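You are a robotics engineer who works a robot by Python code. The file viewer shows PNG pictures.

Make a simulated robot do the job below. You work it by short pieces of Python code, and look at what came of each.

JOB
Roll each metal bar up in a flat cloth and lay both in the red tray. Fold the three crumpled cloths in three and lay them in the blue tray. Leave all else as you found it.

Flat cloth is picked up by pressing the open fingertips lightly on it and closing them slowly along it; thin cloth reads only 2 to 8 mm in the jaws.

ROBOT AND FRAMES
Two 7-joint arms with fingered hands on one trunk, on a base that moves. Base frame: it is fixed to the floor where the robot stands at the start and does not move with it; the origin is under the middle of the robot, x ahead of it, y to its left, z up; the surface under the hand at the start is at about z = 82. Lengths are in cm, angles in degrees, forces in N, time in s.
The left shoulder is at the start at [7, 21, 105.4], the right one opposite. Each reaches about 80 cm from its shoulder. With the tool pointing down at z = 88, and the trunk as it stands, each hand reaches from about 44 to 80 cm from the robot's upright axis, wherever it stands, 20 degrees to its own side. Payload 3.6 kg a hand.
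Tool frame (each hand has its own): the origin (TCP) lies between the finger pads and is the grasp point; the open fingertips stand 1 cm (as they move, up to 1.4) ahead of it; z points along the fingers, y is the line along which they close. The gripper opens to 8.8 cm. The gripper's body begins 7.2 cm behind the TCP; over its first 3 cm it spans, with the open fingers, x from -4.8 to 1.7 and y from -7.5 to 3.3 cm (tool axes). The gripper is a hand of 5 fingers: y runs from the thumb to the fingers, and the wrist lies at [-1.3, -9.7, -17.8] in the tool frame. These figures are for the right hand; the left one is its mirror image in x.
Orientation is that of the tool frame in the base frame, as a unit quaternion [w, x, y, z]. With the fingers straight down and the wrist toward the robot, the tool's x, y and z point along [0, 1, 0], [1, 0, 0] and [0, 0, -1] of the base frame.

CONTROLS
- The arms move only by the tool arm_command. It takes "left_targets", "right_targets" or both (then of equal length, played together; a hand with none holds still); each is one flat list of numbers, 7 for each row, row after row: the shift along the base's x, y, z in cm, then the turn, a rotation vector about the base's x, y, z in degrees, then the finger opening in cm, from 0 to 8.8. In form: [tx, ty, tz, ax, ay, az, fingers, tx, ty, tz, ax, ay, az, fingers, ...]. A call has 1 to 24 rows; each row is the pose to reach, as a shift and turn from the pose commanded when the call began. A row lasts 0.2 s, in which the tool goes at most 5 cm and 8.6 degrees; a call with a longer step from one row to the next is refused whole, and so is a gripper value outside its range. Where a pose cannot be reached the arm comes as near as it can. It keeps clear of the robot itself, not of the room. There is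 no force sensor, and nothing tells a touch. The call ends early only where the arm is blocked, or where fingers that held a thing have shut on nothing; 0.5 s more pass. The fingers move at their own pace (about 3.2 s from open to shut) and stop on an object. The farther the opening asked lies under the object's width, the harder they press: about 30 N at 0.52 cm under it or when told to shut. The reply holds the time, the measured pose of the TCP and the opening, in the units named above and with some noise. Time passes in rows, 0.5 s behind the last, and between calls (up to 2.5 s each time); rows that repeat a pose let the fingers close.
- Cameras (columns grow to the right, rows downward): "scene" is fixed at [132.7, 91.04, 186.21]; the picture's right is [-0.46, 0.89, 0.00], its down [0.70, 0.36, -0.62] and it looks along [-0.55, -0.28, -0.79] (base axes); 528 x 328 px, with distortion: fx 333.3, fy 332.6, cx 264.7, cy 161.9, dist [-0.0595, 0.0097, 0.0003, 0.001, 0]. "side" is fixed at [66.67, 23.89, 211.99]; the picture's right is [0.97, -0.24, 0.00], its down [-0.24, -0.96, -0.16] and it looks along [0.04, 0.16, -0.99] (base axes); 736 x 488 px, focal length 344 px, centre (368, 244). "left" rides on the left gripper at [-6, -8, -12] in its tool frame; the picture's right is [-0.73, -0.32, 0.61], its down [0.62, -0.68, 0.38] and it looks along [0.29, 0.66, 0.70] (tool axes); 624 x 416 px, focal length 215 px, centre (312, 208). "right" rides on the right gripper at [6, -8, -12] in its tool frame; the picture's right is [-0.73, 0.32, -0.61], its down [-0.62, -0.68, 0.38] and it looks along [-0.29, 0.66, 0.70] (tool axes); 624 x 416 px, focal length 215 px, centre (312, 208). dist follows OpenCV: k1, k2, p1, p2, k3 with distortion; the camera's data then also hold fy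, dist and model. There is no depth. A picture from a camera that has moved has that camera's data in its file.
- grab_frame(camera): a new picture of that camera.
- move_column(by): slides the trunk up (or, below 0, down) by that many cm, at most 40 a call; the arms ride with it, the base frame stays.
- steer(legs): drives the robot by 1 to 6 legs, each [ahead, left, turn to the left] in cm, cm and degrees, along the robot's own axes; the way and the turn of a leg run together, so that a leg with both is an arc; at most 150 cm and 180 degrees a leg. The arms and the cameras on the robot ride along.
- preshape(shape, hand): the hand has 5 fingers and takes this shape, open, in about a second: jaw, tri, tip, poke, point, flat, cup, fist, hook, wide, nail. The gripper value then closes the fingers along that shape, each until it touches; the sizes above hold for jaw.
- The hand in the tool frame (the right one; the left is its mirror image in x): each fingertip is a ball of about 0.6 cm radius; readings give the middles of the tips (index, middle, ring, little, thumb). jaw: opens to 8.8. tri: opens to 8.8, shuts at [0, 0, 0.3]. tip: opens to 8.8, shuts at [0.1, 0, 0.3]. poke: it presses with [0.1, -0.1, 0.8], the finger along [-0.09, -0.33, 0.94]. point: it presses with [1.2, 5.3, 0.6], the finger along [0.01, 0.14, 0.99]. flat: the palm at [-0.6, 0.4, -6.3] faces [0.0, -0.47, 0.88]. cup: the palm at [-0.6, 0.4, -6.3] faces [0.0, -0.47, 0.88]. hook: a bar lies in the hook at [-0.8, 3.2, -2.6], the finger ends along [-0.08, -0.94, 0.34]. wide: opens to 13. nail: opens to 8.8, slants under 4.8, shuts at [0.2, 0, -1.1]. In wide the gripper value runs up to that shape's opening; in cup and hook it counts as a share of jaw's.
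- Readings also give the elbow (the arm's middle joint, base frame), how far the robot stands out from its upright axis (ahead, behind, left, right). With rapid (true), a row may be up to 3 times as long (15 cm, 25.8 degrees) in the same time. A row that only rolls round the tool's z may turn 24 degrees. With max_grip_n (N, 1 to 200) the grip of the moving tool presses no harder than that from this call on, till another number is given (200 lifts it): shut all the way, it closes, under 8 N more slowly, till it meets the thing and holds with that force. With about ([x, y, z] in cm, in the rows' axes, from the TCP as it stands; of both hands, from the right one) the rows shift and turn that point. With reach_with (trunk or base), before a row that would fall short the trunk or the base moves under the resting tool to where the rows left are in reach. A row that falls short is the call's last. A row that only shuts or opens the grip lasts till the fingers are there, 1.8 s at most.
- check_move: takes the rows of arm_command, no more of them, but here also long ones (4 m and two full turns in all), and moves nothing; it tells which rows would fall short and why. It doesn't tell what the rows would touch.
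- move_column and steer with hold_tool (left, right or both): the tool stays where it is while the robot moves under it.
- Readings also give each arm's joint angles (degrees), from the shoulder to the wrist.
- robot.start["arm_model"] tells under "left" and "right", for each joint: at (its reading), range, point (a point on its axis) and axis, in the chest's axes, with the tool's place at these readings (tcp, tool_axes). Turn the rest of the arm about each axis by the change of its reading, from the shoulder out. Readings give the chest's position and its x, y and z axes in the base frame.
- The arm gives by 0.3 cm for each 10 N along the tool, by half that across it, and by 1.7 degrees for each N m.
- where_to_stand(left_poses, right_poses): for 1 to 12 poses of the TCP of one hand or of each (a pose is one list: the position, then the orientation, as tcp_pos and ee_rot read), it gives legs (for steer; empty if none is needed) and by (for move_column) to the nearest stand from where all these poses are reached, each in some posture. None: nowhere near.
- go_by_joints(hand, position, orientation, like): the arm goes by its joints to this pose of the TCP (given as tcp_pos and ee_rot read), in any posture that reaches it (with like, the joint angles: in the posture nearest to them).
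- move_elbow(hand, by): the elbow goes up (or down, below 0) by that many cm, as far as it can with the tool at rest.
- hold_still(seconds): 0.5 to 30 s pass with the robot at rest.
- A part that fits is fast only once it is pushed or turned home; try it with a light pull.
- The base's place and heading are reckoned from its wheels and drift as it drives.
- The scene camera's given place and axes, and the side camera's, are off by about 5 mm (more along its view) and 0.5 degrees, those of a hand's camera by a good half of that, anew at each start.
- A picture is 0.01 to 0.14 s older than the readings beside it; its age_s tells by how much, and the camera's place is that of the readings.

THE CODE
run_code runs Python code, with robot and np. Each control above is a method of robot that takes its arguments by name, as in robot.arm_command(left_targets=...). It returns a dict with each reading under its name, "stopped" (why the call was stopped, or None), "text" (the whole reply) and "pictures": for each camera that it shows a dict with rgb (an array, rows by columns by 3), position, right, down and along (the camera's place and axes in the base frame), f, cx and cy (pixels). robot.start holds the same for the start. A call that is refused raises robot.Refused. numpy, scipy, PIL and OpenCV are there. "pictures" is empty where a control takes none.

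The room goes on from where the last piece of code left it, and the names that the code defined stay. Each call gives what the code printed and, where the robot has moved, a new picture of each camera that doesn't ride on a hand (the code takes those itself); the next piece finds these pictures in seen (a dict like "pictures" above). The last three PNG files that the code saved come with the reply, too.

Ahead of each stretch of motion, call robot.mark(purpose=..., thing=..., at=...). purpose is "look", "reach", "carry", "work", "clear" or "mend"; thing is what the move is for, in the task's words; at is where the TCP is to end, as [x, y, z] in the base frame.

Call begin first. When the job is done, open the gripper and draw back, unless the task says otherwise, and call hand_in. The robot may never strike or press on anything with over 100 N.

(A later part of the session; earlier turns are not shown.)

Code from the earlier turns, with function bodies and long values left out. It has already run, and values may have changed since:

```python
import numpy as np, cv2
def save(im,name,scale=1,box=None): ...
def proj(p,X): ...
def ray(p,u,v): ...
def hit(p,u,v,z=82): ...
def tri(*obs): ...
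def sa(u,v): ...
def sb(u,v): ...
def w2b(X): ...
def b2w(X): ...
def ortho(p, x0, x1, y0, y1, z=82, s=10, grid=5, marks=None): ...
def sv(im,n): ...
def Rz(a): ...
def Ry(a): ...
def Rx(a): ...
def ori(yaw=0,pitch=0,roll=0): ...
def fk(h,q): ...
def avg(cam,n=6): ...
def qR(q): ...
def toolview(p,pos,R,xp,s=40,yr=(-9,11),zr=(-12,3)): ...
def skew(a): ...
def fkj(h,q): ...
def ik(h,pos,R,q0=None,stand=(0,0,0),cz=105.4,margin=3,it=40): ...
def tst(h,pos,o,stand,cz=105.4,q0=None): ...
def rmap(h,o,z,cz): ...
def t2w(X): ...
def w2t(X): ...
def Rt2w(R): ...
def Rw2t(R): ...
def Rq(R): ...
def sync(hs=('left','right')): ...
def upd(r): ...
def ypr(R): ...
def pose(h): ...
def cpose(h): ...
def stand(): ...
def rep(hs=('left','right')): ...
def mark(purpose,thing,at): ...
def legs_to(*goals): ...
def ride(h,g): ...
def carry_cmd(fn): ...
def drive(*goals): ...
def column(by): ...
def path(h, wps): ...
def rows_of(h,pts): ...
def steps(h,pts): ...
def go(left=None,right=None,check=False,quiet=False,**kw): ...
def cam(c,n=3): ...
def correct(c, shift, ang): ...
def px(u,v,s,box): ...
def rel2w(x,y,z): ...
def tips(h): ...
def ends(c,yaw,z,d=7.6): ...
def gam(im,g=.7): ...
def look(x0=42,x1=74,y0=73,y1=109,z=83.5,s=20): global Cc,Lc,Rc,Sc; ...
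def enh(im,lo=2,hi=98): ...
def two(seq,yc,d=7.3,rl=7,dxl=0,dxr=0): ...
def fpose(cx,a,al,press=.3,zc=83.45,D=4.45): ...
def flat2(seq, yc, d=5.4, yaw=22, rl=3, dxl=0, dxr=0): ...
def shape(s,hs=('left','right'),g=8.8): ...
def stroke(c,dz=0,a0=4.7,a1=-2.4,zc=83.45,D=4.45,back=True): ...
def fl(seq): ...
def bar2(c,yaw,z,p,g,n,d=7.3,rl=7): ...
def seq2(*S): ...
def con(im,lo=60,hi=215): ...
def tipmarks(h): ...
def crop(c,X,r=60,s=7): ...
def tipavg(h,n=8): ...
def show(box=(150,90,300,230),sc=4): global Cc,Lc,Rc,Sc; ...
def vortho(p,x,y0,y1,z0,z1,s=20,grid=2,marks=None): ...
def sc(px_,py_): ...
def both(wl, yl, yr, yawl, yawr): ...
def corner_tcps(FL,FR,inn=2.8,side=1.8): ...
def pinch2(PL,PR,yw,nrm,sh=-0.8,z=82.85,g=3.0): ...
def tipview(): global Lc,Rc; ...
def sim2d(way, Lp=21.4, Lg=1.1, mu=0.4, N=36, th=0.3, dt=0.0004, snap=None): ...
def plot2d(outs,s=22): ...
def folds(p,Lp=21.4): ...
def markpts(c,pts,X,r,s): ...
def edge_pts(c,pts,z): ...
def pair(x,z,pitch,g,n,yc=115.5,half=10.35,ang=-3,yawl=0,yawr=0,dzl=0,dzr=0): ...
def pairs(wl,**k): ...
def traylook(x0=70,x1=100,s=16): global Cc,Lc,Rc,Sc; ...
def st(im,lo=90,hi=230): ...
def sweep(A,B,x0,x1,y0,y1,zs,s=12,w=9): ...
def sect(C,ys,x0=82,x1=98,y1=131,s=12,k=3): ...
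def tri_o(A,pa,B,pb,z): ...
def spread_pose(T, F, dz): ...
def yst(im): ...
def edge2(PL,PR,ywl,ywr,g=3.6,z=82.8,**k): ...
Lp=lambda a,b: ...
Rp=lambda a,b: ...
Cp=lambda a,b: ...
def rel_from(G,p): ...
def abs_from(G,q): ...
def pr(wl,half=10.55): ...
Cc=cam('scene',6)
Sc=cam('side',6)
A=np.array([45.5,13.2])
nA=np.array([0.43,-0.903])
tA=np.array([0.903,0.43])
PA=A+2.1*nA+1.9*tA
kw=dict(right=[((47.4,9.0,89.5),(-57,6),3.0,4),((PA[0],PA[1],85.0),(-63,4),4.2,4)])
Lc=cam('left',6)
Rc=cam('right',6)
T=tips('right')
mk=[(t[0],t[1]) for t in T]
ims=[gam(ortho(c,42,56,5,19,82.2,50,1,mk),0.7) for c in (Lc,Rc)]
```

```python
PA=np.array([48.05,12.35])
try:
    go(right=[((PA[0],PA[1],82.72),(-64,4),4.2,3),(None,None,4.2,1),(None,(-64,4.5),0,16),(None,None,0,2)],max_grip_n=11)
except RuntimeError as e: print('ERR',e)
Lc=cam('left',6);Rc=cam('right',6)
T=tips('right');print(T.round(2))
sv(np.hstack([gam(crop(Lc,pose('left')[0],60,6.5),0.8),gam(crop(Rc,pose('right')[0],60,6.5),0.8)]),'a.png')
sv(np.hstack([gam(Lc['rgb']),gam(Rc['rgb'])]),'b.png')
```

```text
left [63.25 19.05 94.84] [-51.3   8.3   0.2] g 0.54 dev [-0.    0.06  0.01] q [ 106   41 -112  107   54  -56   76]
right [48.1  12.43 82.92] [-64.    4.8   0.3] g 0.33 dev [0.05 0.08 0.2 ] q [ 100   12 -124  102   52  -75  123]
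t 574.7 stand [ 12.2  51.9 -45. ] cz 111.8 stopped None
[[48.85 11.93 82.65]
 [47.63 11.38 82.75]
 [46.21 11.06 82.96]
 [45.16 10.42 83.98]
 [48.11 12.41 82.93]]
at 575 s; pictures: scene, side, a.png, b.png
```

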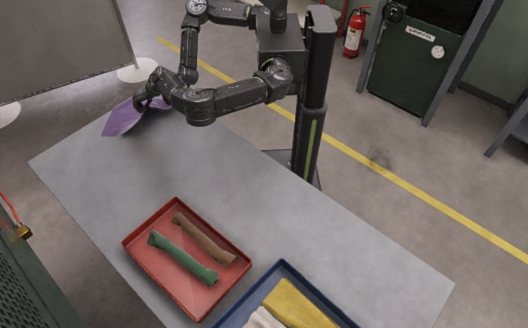

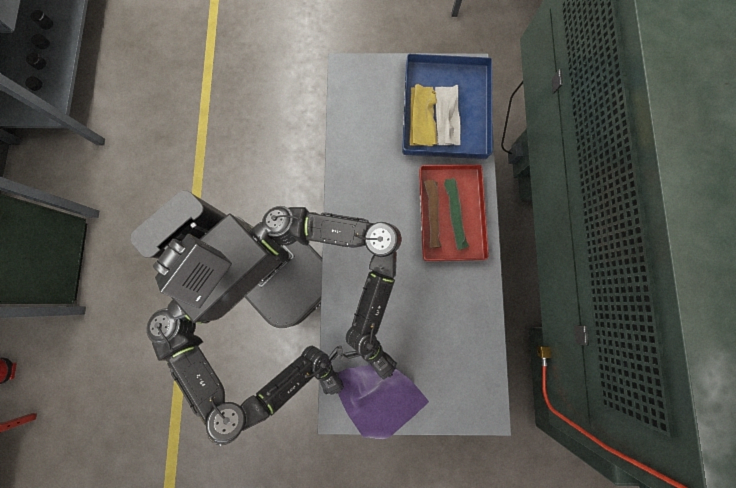

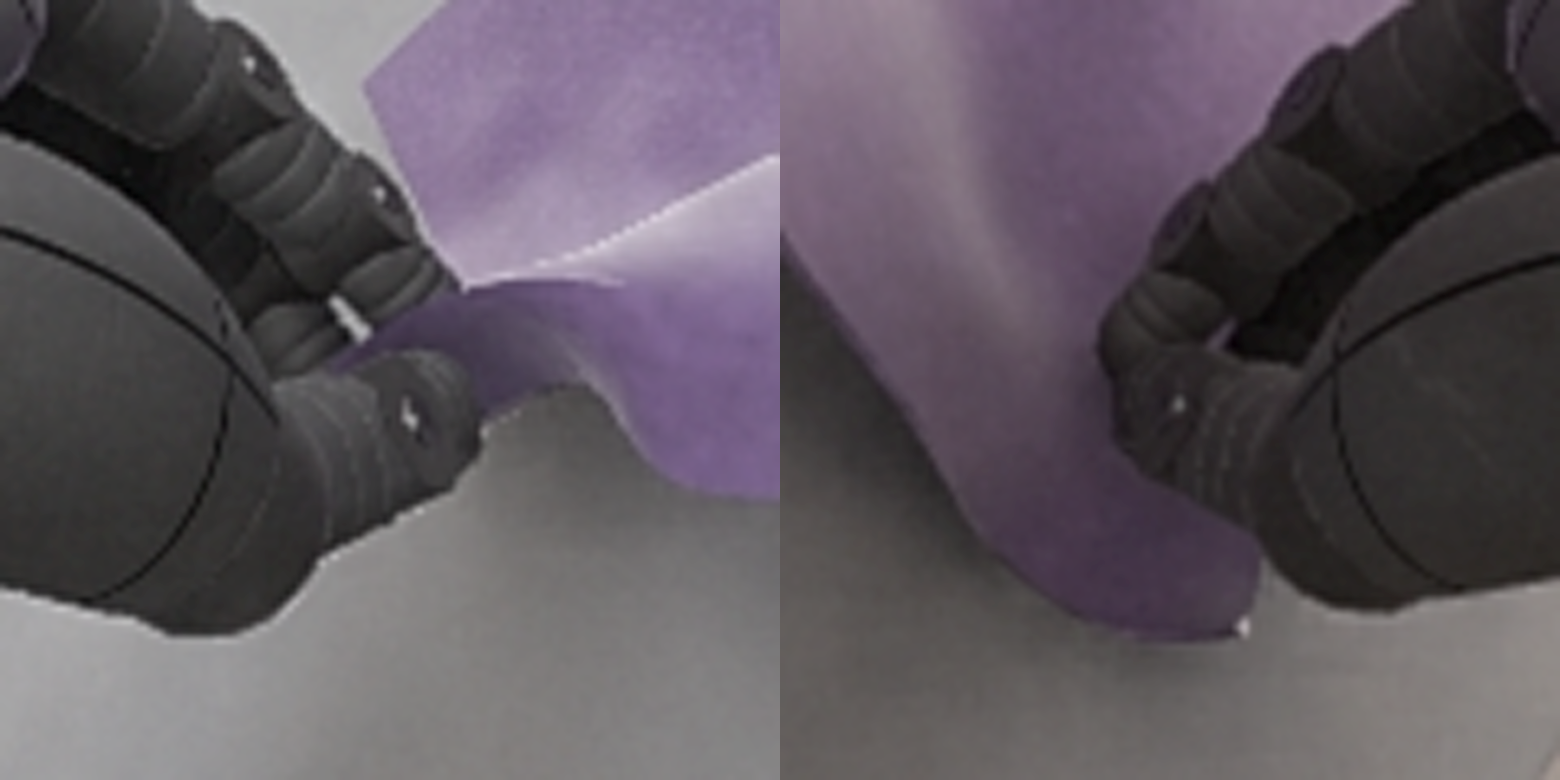

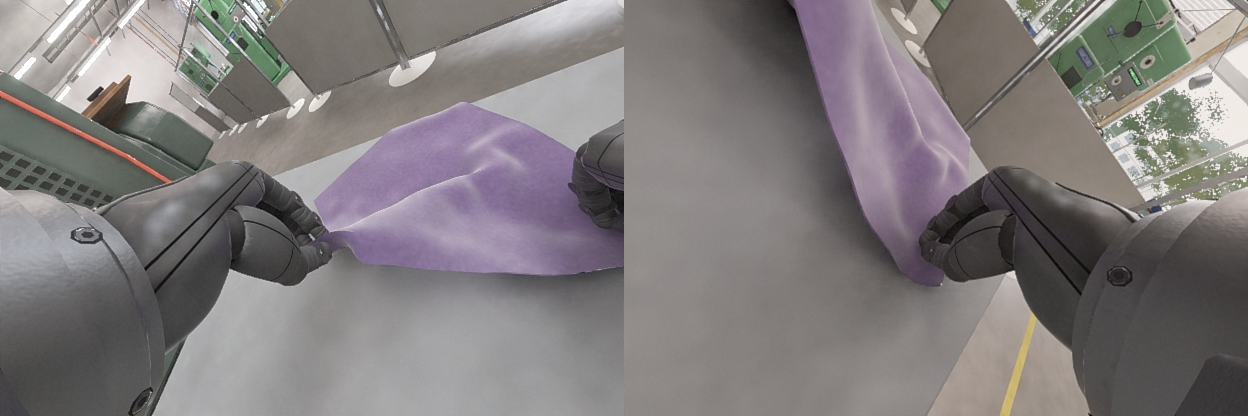

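```python
Cc=cam('scene',8);Sc=cam('side',8)
mk=[(t[0],t[1]) for t in T]
ims=[gam(ortho(Rc,42,56,7,21,z,50,1,mk),0.6) for z in (82.2,83.2)]
sv(np.hstack(ims),'a.png')
sv(np.hstack([gam(crop(Cc,(48,15,83),24,16),0.7),gam(crop(Sc,(48,15,83),24,16),0.7)]),'b.png')
print(b2w(np.array(Rc['position'])))
```

```text
[49.40007312 23.09654818 94.31      ]
at 575 s; pictures: a.png, b.png
```

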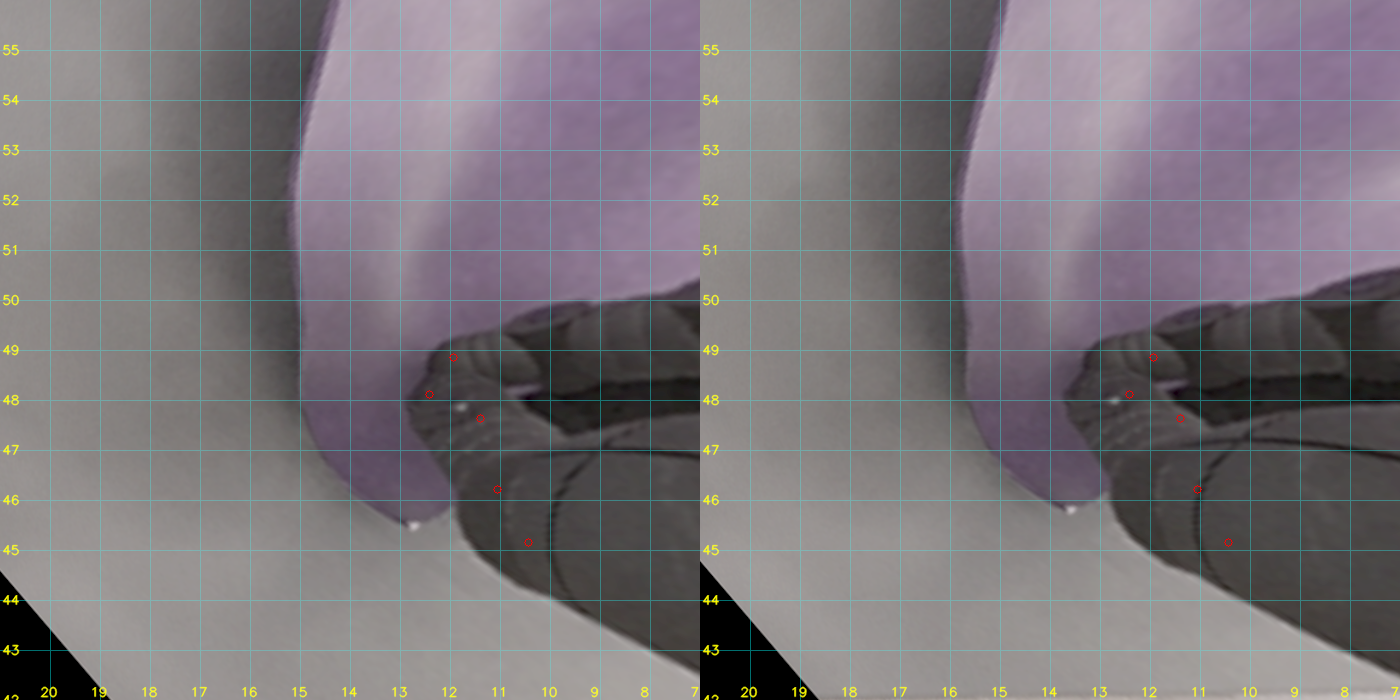

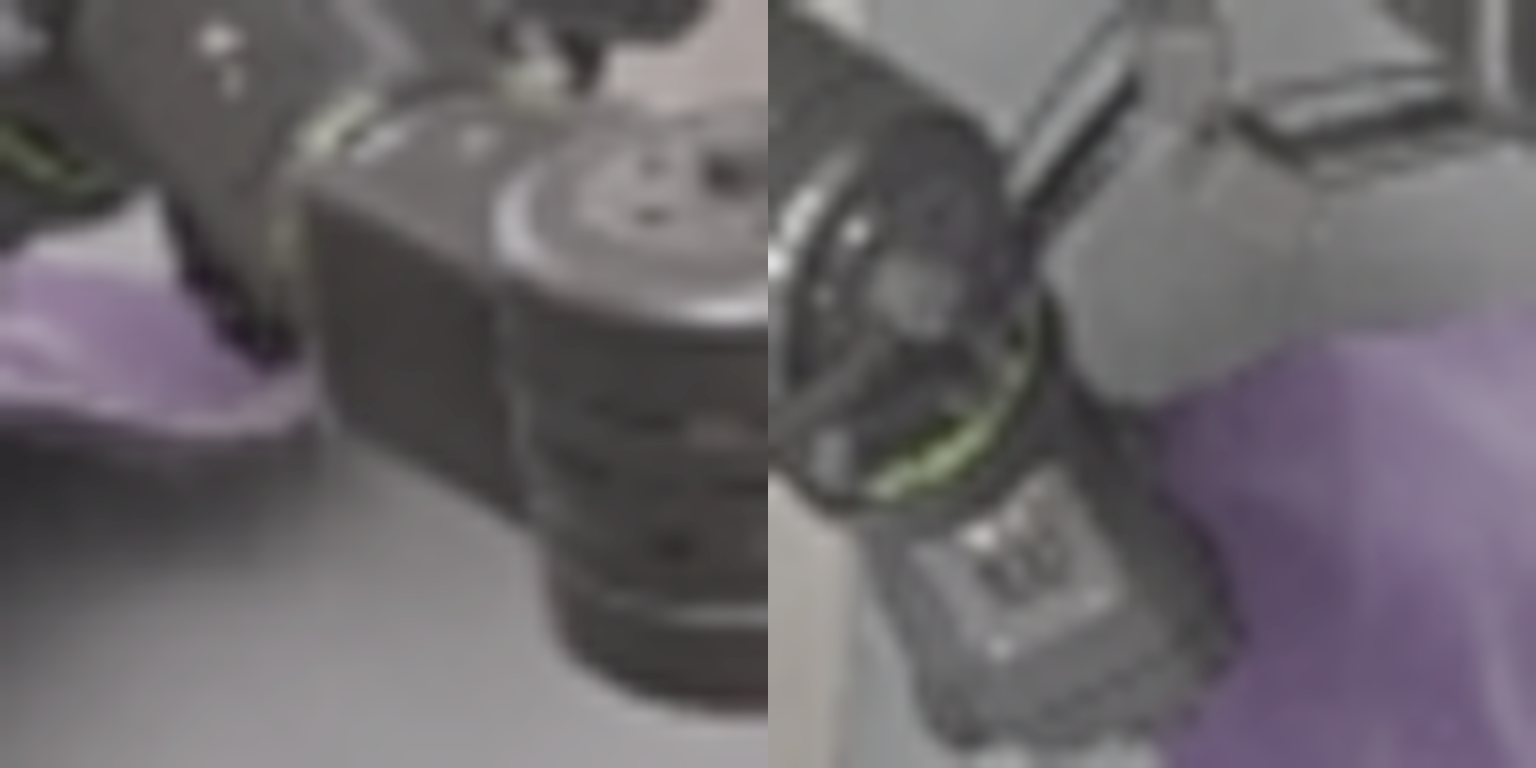

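```python
yw=-64.0;nA=np.array([np.cos(np.radians(yw)),np.sin(np.radians(yw))])
F0=PA+0.72*nA
def keepF(g,p,zf=82.5):
    yf=max(0.72,0.6+g/2);c,s=np.cos(np.radians(p)),np.sin(np.radians(p))
    xy=F0-(yf*c+0.28*s)*nA
    return (xy[0],xy[1],zf-yf*s+0.28*c)
wl=[(keepF(2.0,-2),(yw,-2),2.0,4),(keepF(4.2,-3),(yw,-3),4.2,4),(keepF(5.4,0),(yw,0),5.4,3)]
try:
    go(right=wl)
except RuntimeError as e: print('ERR',e)
Lc=cam('left',6);Rc=cam('right',6);Cc=cam('scene',8)
T=tips('right');print(T.round(2))
mk=[(t[0],t[1]) for t in T]
sv(np.hstack([gam(ortho(Rc,42,56,7,21,82.2,55,1,mk),0.6),gam(crop(Rc,pose('right')[0],77,5),0.7)]),'a.png')
sv(np.hstack([gam(crop(Cc,(48,15,83),24,16),0.7),gam(crop(Lc,(50,13,83),64,6),0.7)]),'b.png')
```

```text
left [63.24 19.04 94.83] [-51.3   8.3   0.2] g 0.54 dev [-0.01  0.05  0.  ] q [ 106   41 -112  107   54  -56   76]
right [46.96 14.69 83.02] [-64.1   0.6   0.1] g 5.67 dev [0.04 0.02 0.24] q [ 100   12 -122  104   56  -75  123]
t 577.5 stand [ 12.2  51.9 -45. ] cz 111.83 stopped None
[[48.87 11.93 82.8 ]
 [47.68 10.8  82.77]
 [46.33 10.68 83.  ]
 [45.23 10.01 84.11]
 [45.58 17.64 82.69]]
at 578 s; pictures: scene, side, a.png, b.png
```

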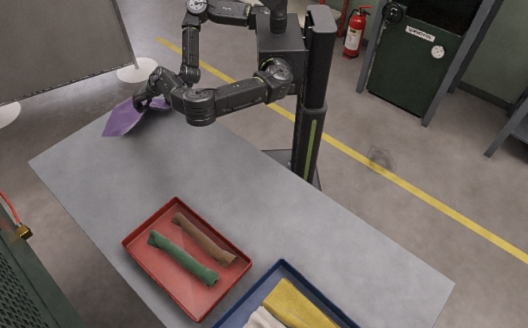

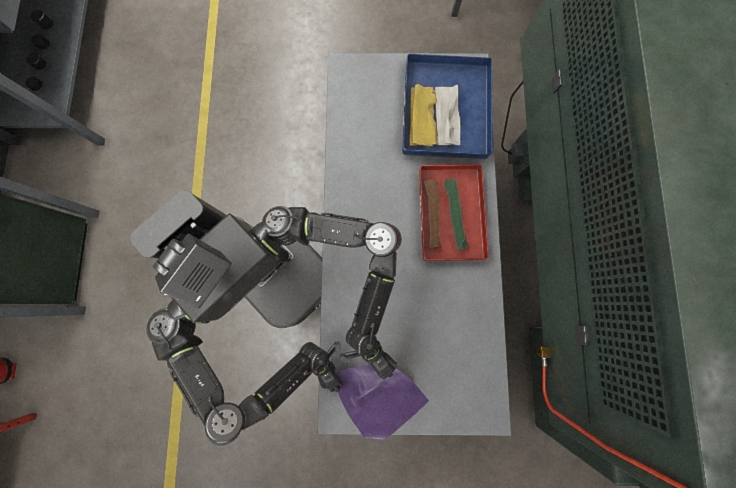

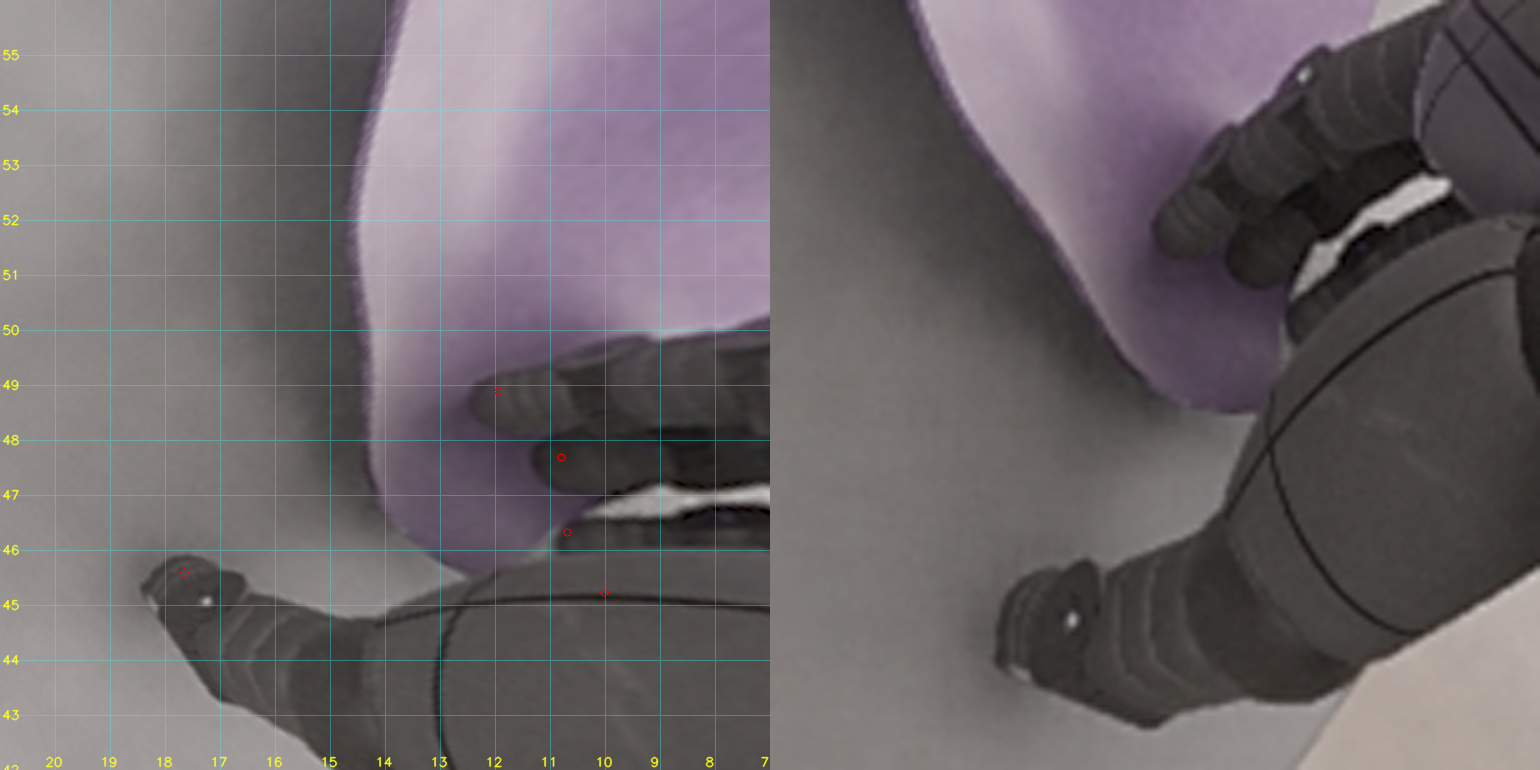

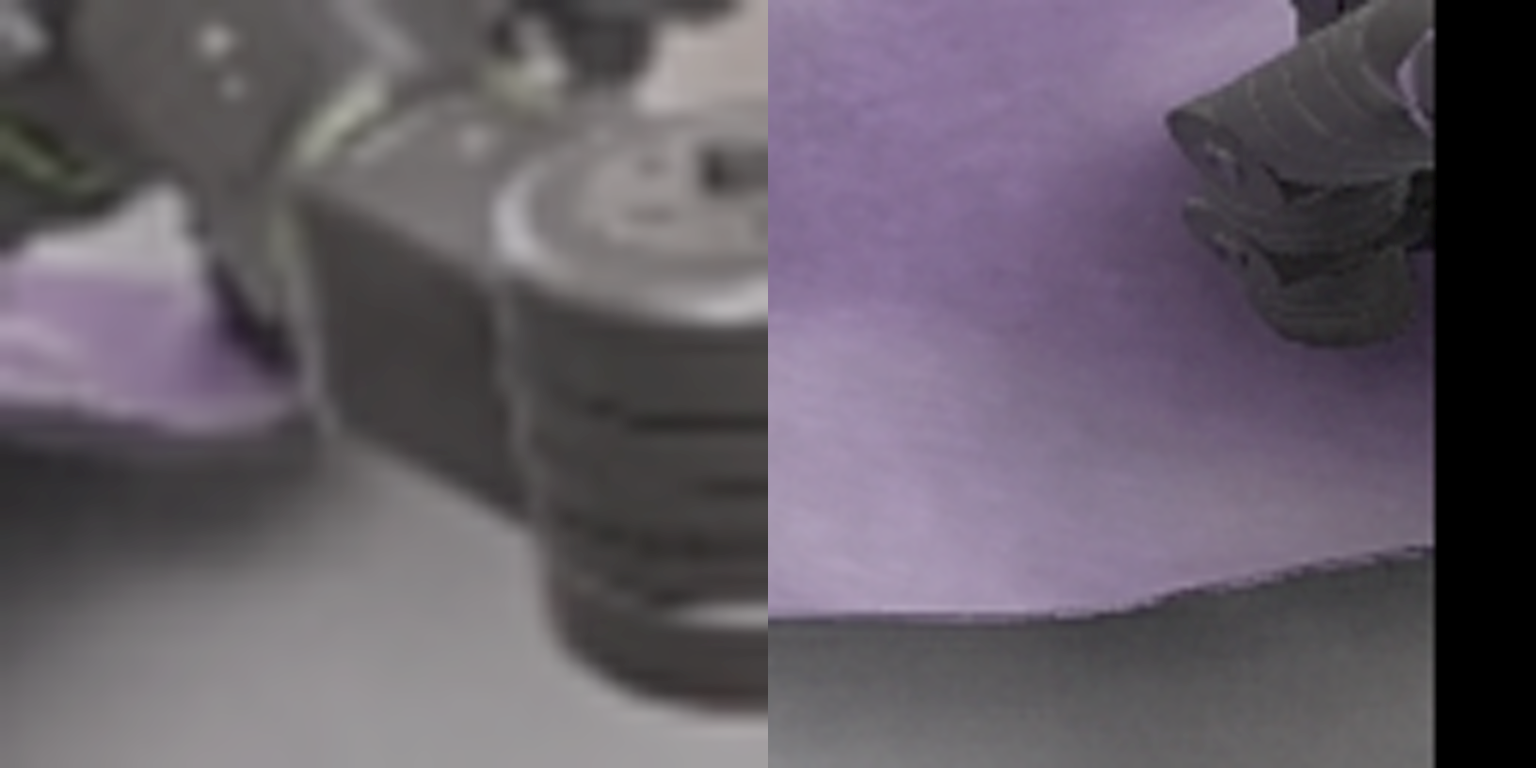

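```python
rows=[]
for z in (82.2,83.2,84.2):
    rows.append(np.vstack([gam(ortho(c,44,56,8,20,z,40,1),0.6) for c in (Lc,Rc)]))
sv(np.hstack(rows),'a.png')
print(b2w(np.array(Lc['position'])),b2w(np.array(Rc['position'])))
```

```text
[ 52.57759172  22.80555753 105.54      ] [48.67895654 24.58882526 95.        ]
at 578 s; pictures: a.png
```

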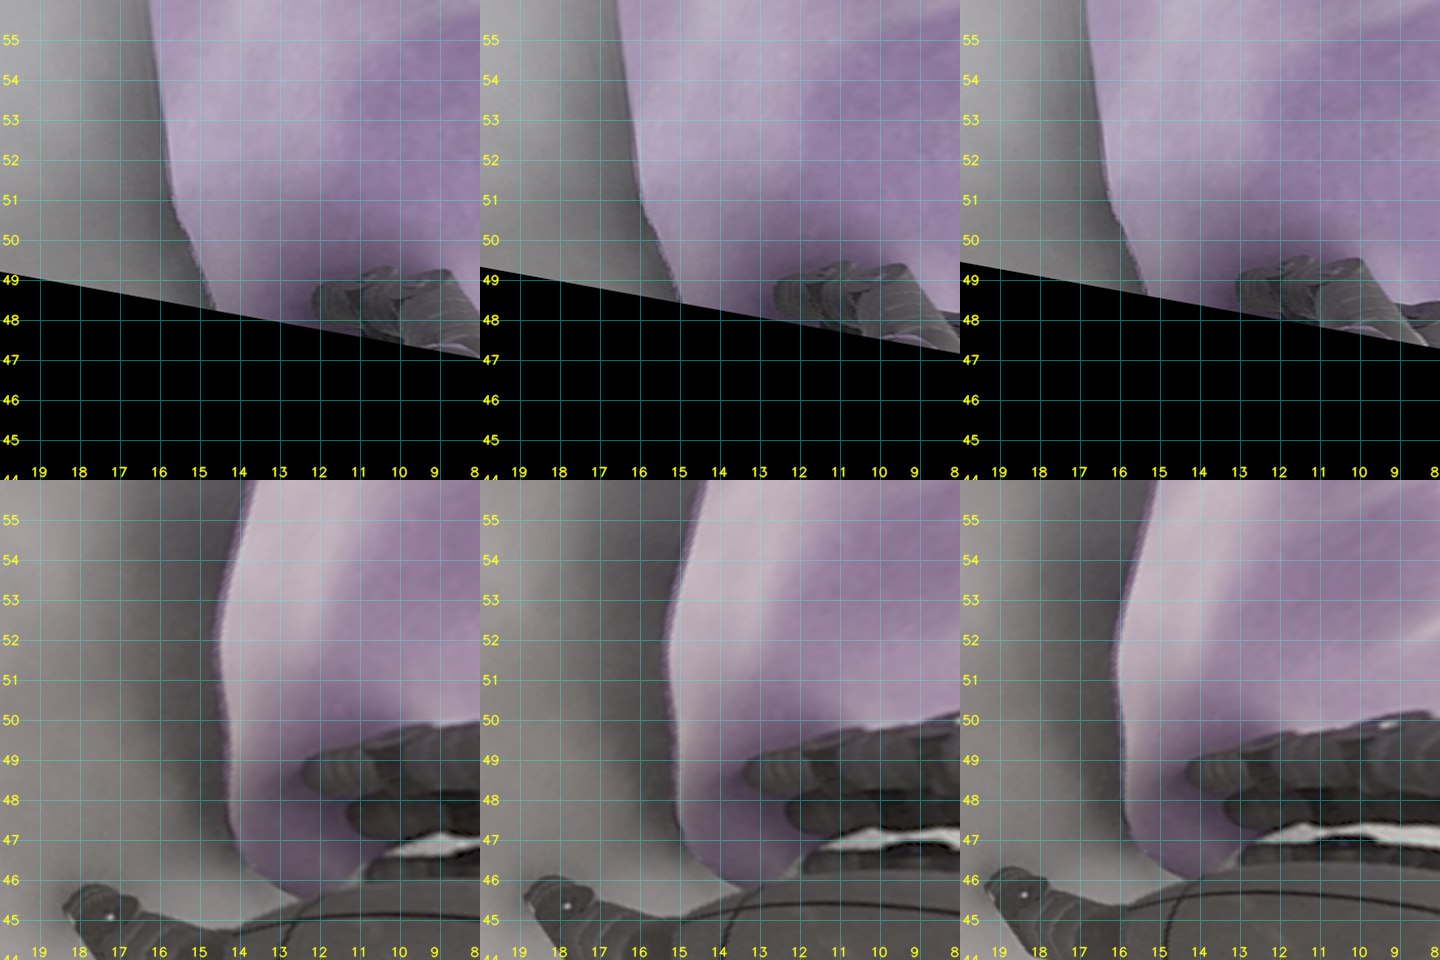

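```python
try:
    go(left=[((62.6,14.5,96.4),(-53,10),0,5)],right=[(keepF(4.4,1.5),(yw,1.5),4.4,5)])
except RuntimeError as e: print('ERR',e)
Lc=cam('left',6);Rc=cam('right',6);Cc=cam('scene',8)
T=tips('right');print(T.round(2))
rows=[]
for z in (82.2,83.2,84.2):
    rows.append(np.vstack([gam(ortho(c,44,56,8,20,z,36,1),0.6) for c in (Lc,Rc)]))
sv(np.hstack(rows),'a.png')
sv(np.hstack([gam(crop(Cc,(48,15,83),24,16),0.7),gam(crop(Rc,pose('right')[0],64,6),0.7)]),'b.png')
```

```text
left [62.53 14.55 96.43] [-52.9   9.9   0.2] g 0.54 dev [-0.07  0.05  0.03] q [ 106   34 -110   99   55  -56   74]
right [47.21 14.24 83.03] [-64.    1.6  -0.1] g 4.55 dev [0.08 0.02 0.32] q [ 100   12 -122  104   55  -76  123]
t 579.2 stand [ 12.2  51.9 -45. ] cz 111.83 stopped None
[[48.94 11.83 82.79]
 [47.61 11.42 82.71]
 [46.32 10.73 83.14]
 [45.25 10.1  84.06]
 [45.97 17.04 82.76]]
at 579 s; pictures: scene, side, a.png, b.png
```

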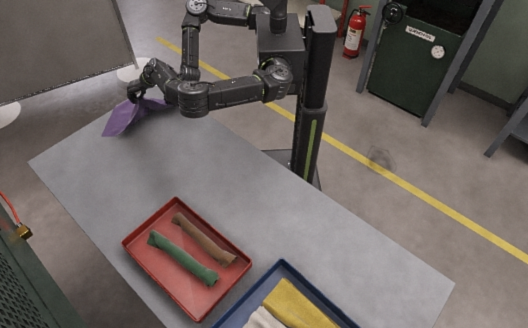

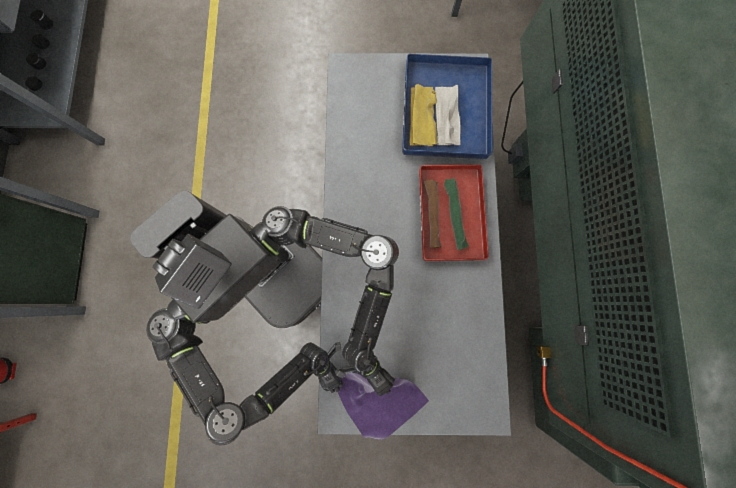

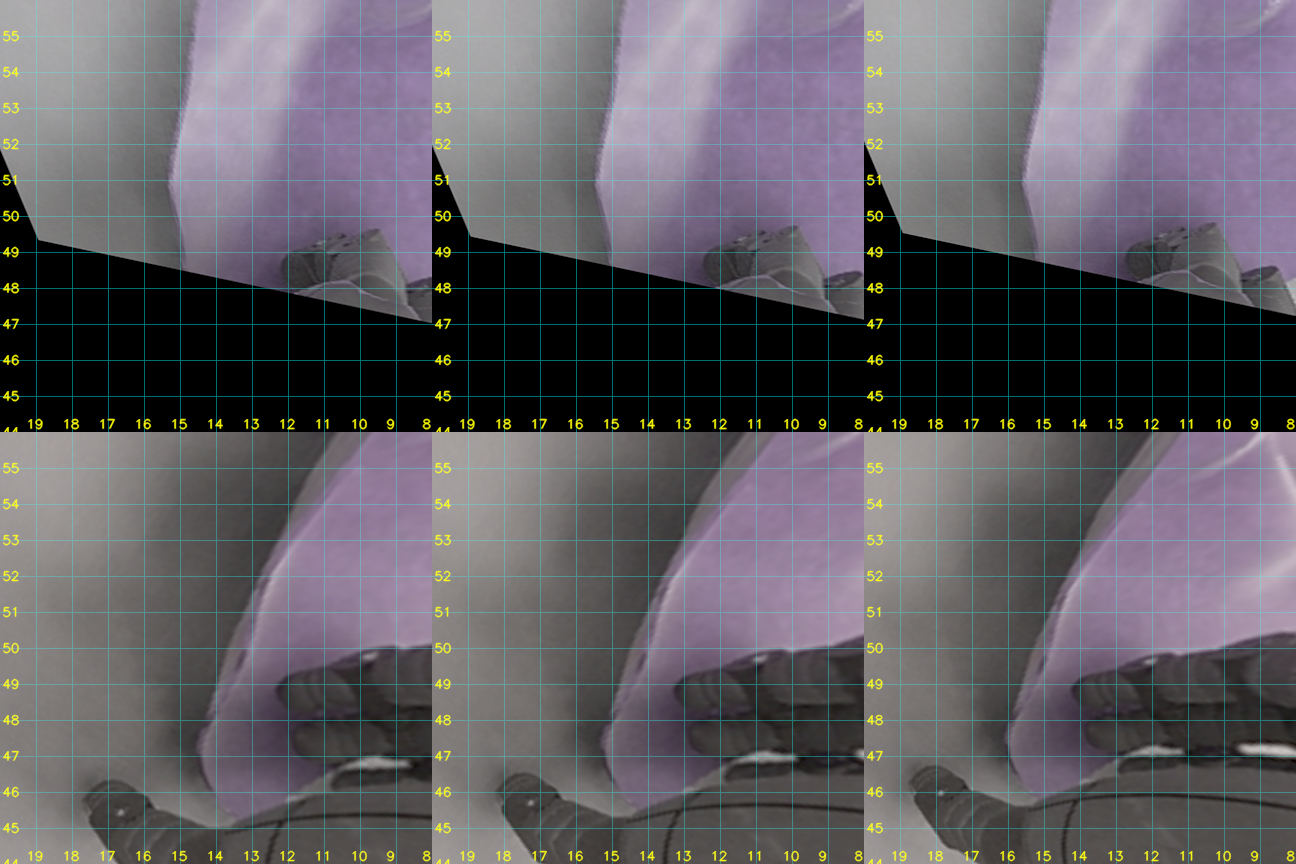

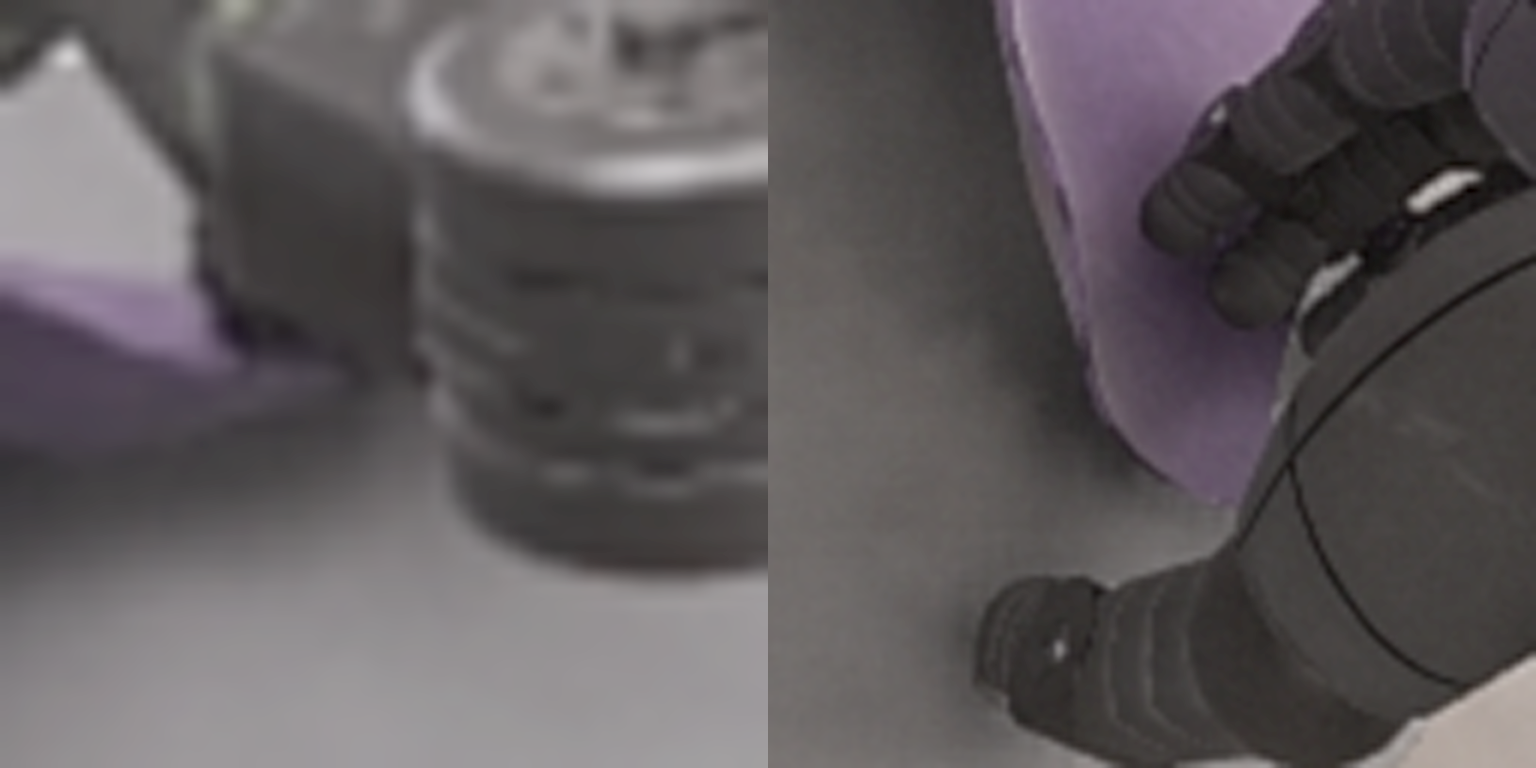

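```python
def keepF(g,p,yw,zf=82.5):
    nA=np.array([np.cos(np.radians(yw)),np.sin(np.radians(yw))])
    yf=max(0.72,0.6+g/2);c,s=np.cos(np.radians(p)),np.sin(np.radians(p))
    xy=F0-(yf*c+0.28*s)*nA
    return ((xy[0],xy[1],zf-yf*s+0.28*c),(yw,p),g)
wl=[keepF(4.0,3,-74,82.55)+(3,),keepF(2.0,4,-74,82.55)+(6,),keepF(0.4,4,-66,82.55)+(5,),keepF(0,4,-66,82.55)+(3,)]
r=go(right=wl,check=True);print(r['text'][:200])
if 'every row is in reach' in r['text']:
    try:
        go(right=wl,max_grip_n=12)
    except RuntimeError as e: print('ERR',e)
    Lc=cam('left',6);Rc=cam('right',6)
    T=tips('right');print(T.round(2))
    sv(np.hstack([gam(crop(Lc,pose('right')[0],60,6.5),0.8),gam(crop(Rc,pose('right')[0],60,6.5),0.7)]),'a.png')
    sv(np.hstack([gam(Lc['rgb']),gam(Rc['rgb'])]),'b.png')
```

```text
right rows 17 max step 0.2 cm 3.4 deg
every row is in reach
right fingertips at the last pose, as now bent (base frame): [[52.1, -1.3, 82.7], [50.7, -1.4, 82.6], [49.3, -1.7, 83.0], [48.1, -2.1, 84.0], [50.6, 4.5, 82.4]]
every row is in reach
right fingertips at the last pose, as now bent (base frame): [[52.1, -1.3, 82.7], [50.7, -1.4, 82.6], [49.3, -1.7, 83.0], [48.1, -2.1, 84.0], [50.6, 4.5, 82.4]]
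left [62.56 14.54 96.43] [-52.9  10.    0.1] g 0.54 dev [-0.04  0.04  0.03] q [ 106   34 -109   99   55  -56   73]
right [48.03 12.42 82.98] [-66.1   4.3  -0. ] g 0.32 dev [-0.03  0.04  0.2 ] q [ 104    8 -128  101   57  -72  126]
t 583.5 stand [ 12.2  51.9 -45. ] cz 111.75 stopped None
[[48.85 11.99 82.73]
 [47.39 11.59 82.81]
 [46.   11.2  82.91]
 [44.97 10.69 84.06]
 [47.96 12.51 82.99]]
at 584 s; pictures: scene, side, a.png, b.png
```

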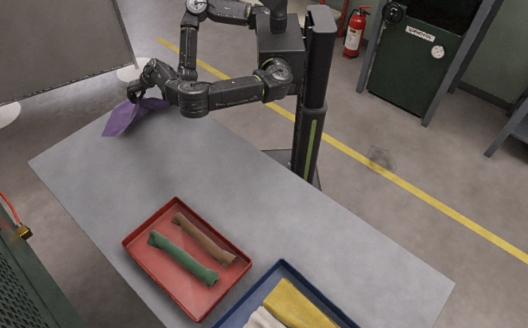

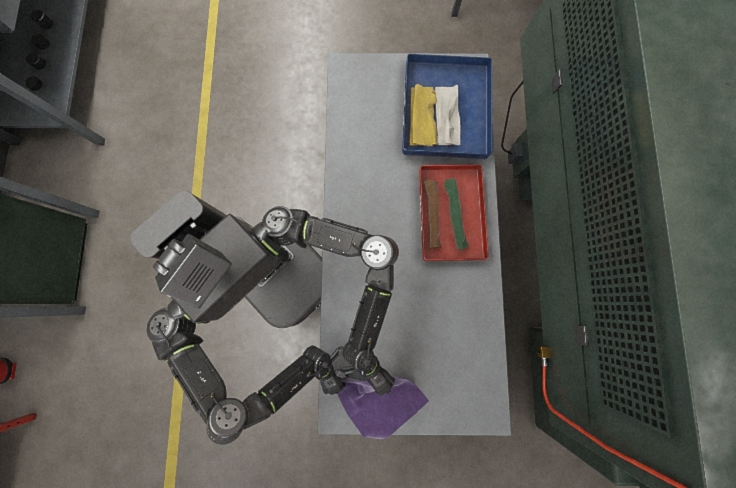

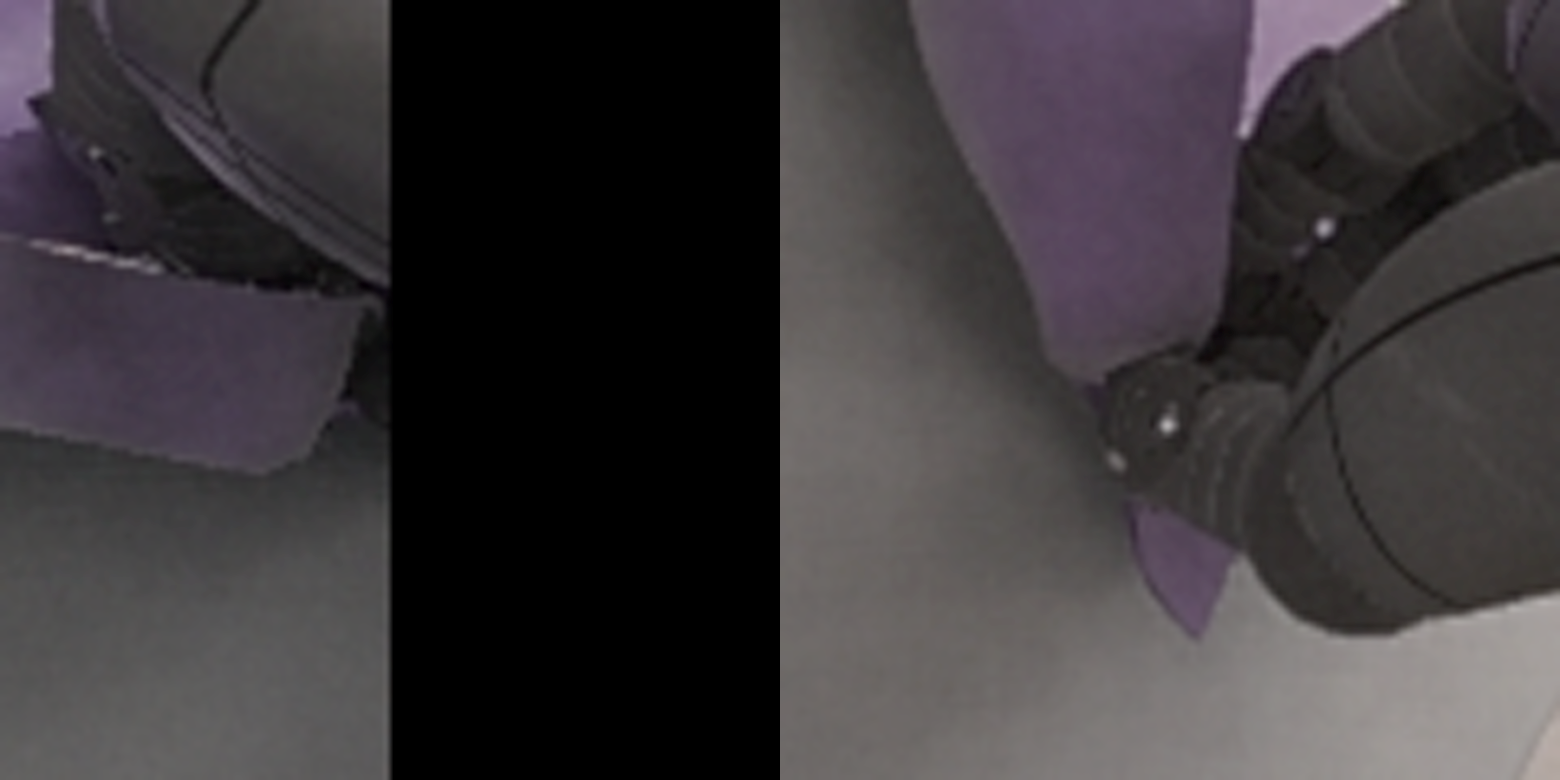

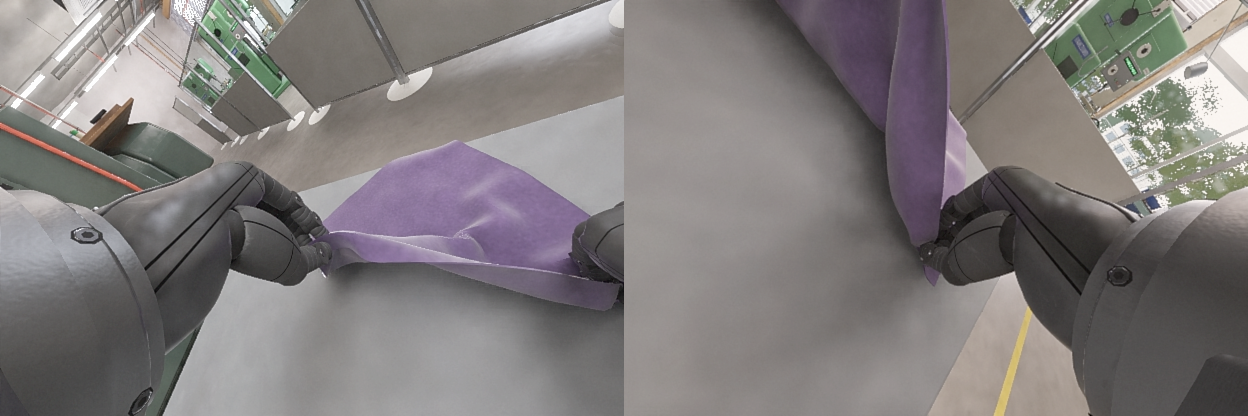

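```python
mark('carry','purple cloth',(56,10,97))
try:
    go(left=[((62.7,14.7,96.4),(-53,10),0,3),((64,15.6,97),(-54,10),0,8)],
       right=[((48.0,12.0,85.0),(-65,5),0,3),((47.6,9.3,90.5),(-60,8),0,4),((48.1,4.4,97),(-54,10),0,4)],max_grip_n=12)
except RuntimeError as e: print('ERR',e)
Lc=cam('left',6);Rc=cam('right',6);Cc=cam('scene',6);Sc=cam('side',6)
sv(np.hstack([gam(crop(Lc,pose('left')[0],60,6.5),0.8),gam(crop(Rc,pose('right')[0],60,6.5),0.7)]),'a.png')
sv(np.hstack([gam(Lc['rgb']),gam(Rc['rgb'])]),'b.png')
sv(np.hstack([gam(crop(Cc,(58,10,92),55,7),0.7),gam(crop(Sc,(58,10,92),70,5.5),0.7)]),'c.png')
```

```text
left [63.98 15.56 97.04] [-53.9   9.8   0. ] g 0.42 dev [-0.02 -0.04  0.04] q [ 106   36 -109   99   57  -54   70]
right [48.09  4.41 96.99] [-53.9  10.1   0.2] g 0.18 dev [-0.01  0.01 -0.01] q [ 121   23 -127  105   60  -62  103]
t 586.4 stand [ 12.2  51.9 -45. ] cz 111.78 stopped None
at 587 s; pictures: scene, side, a.png, b.png, c.png
```

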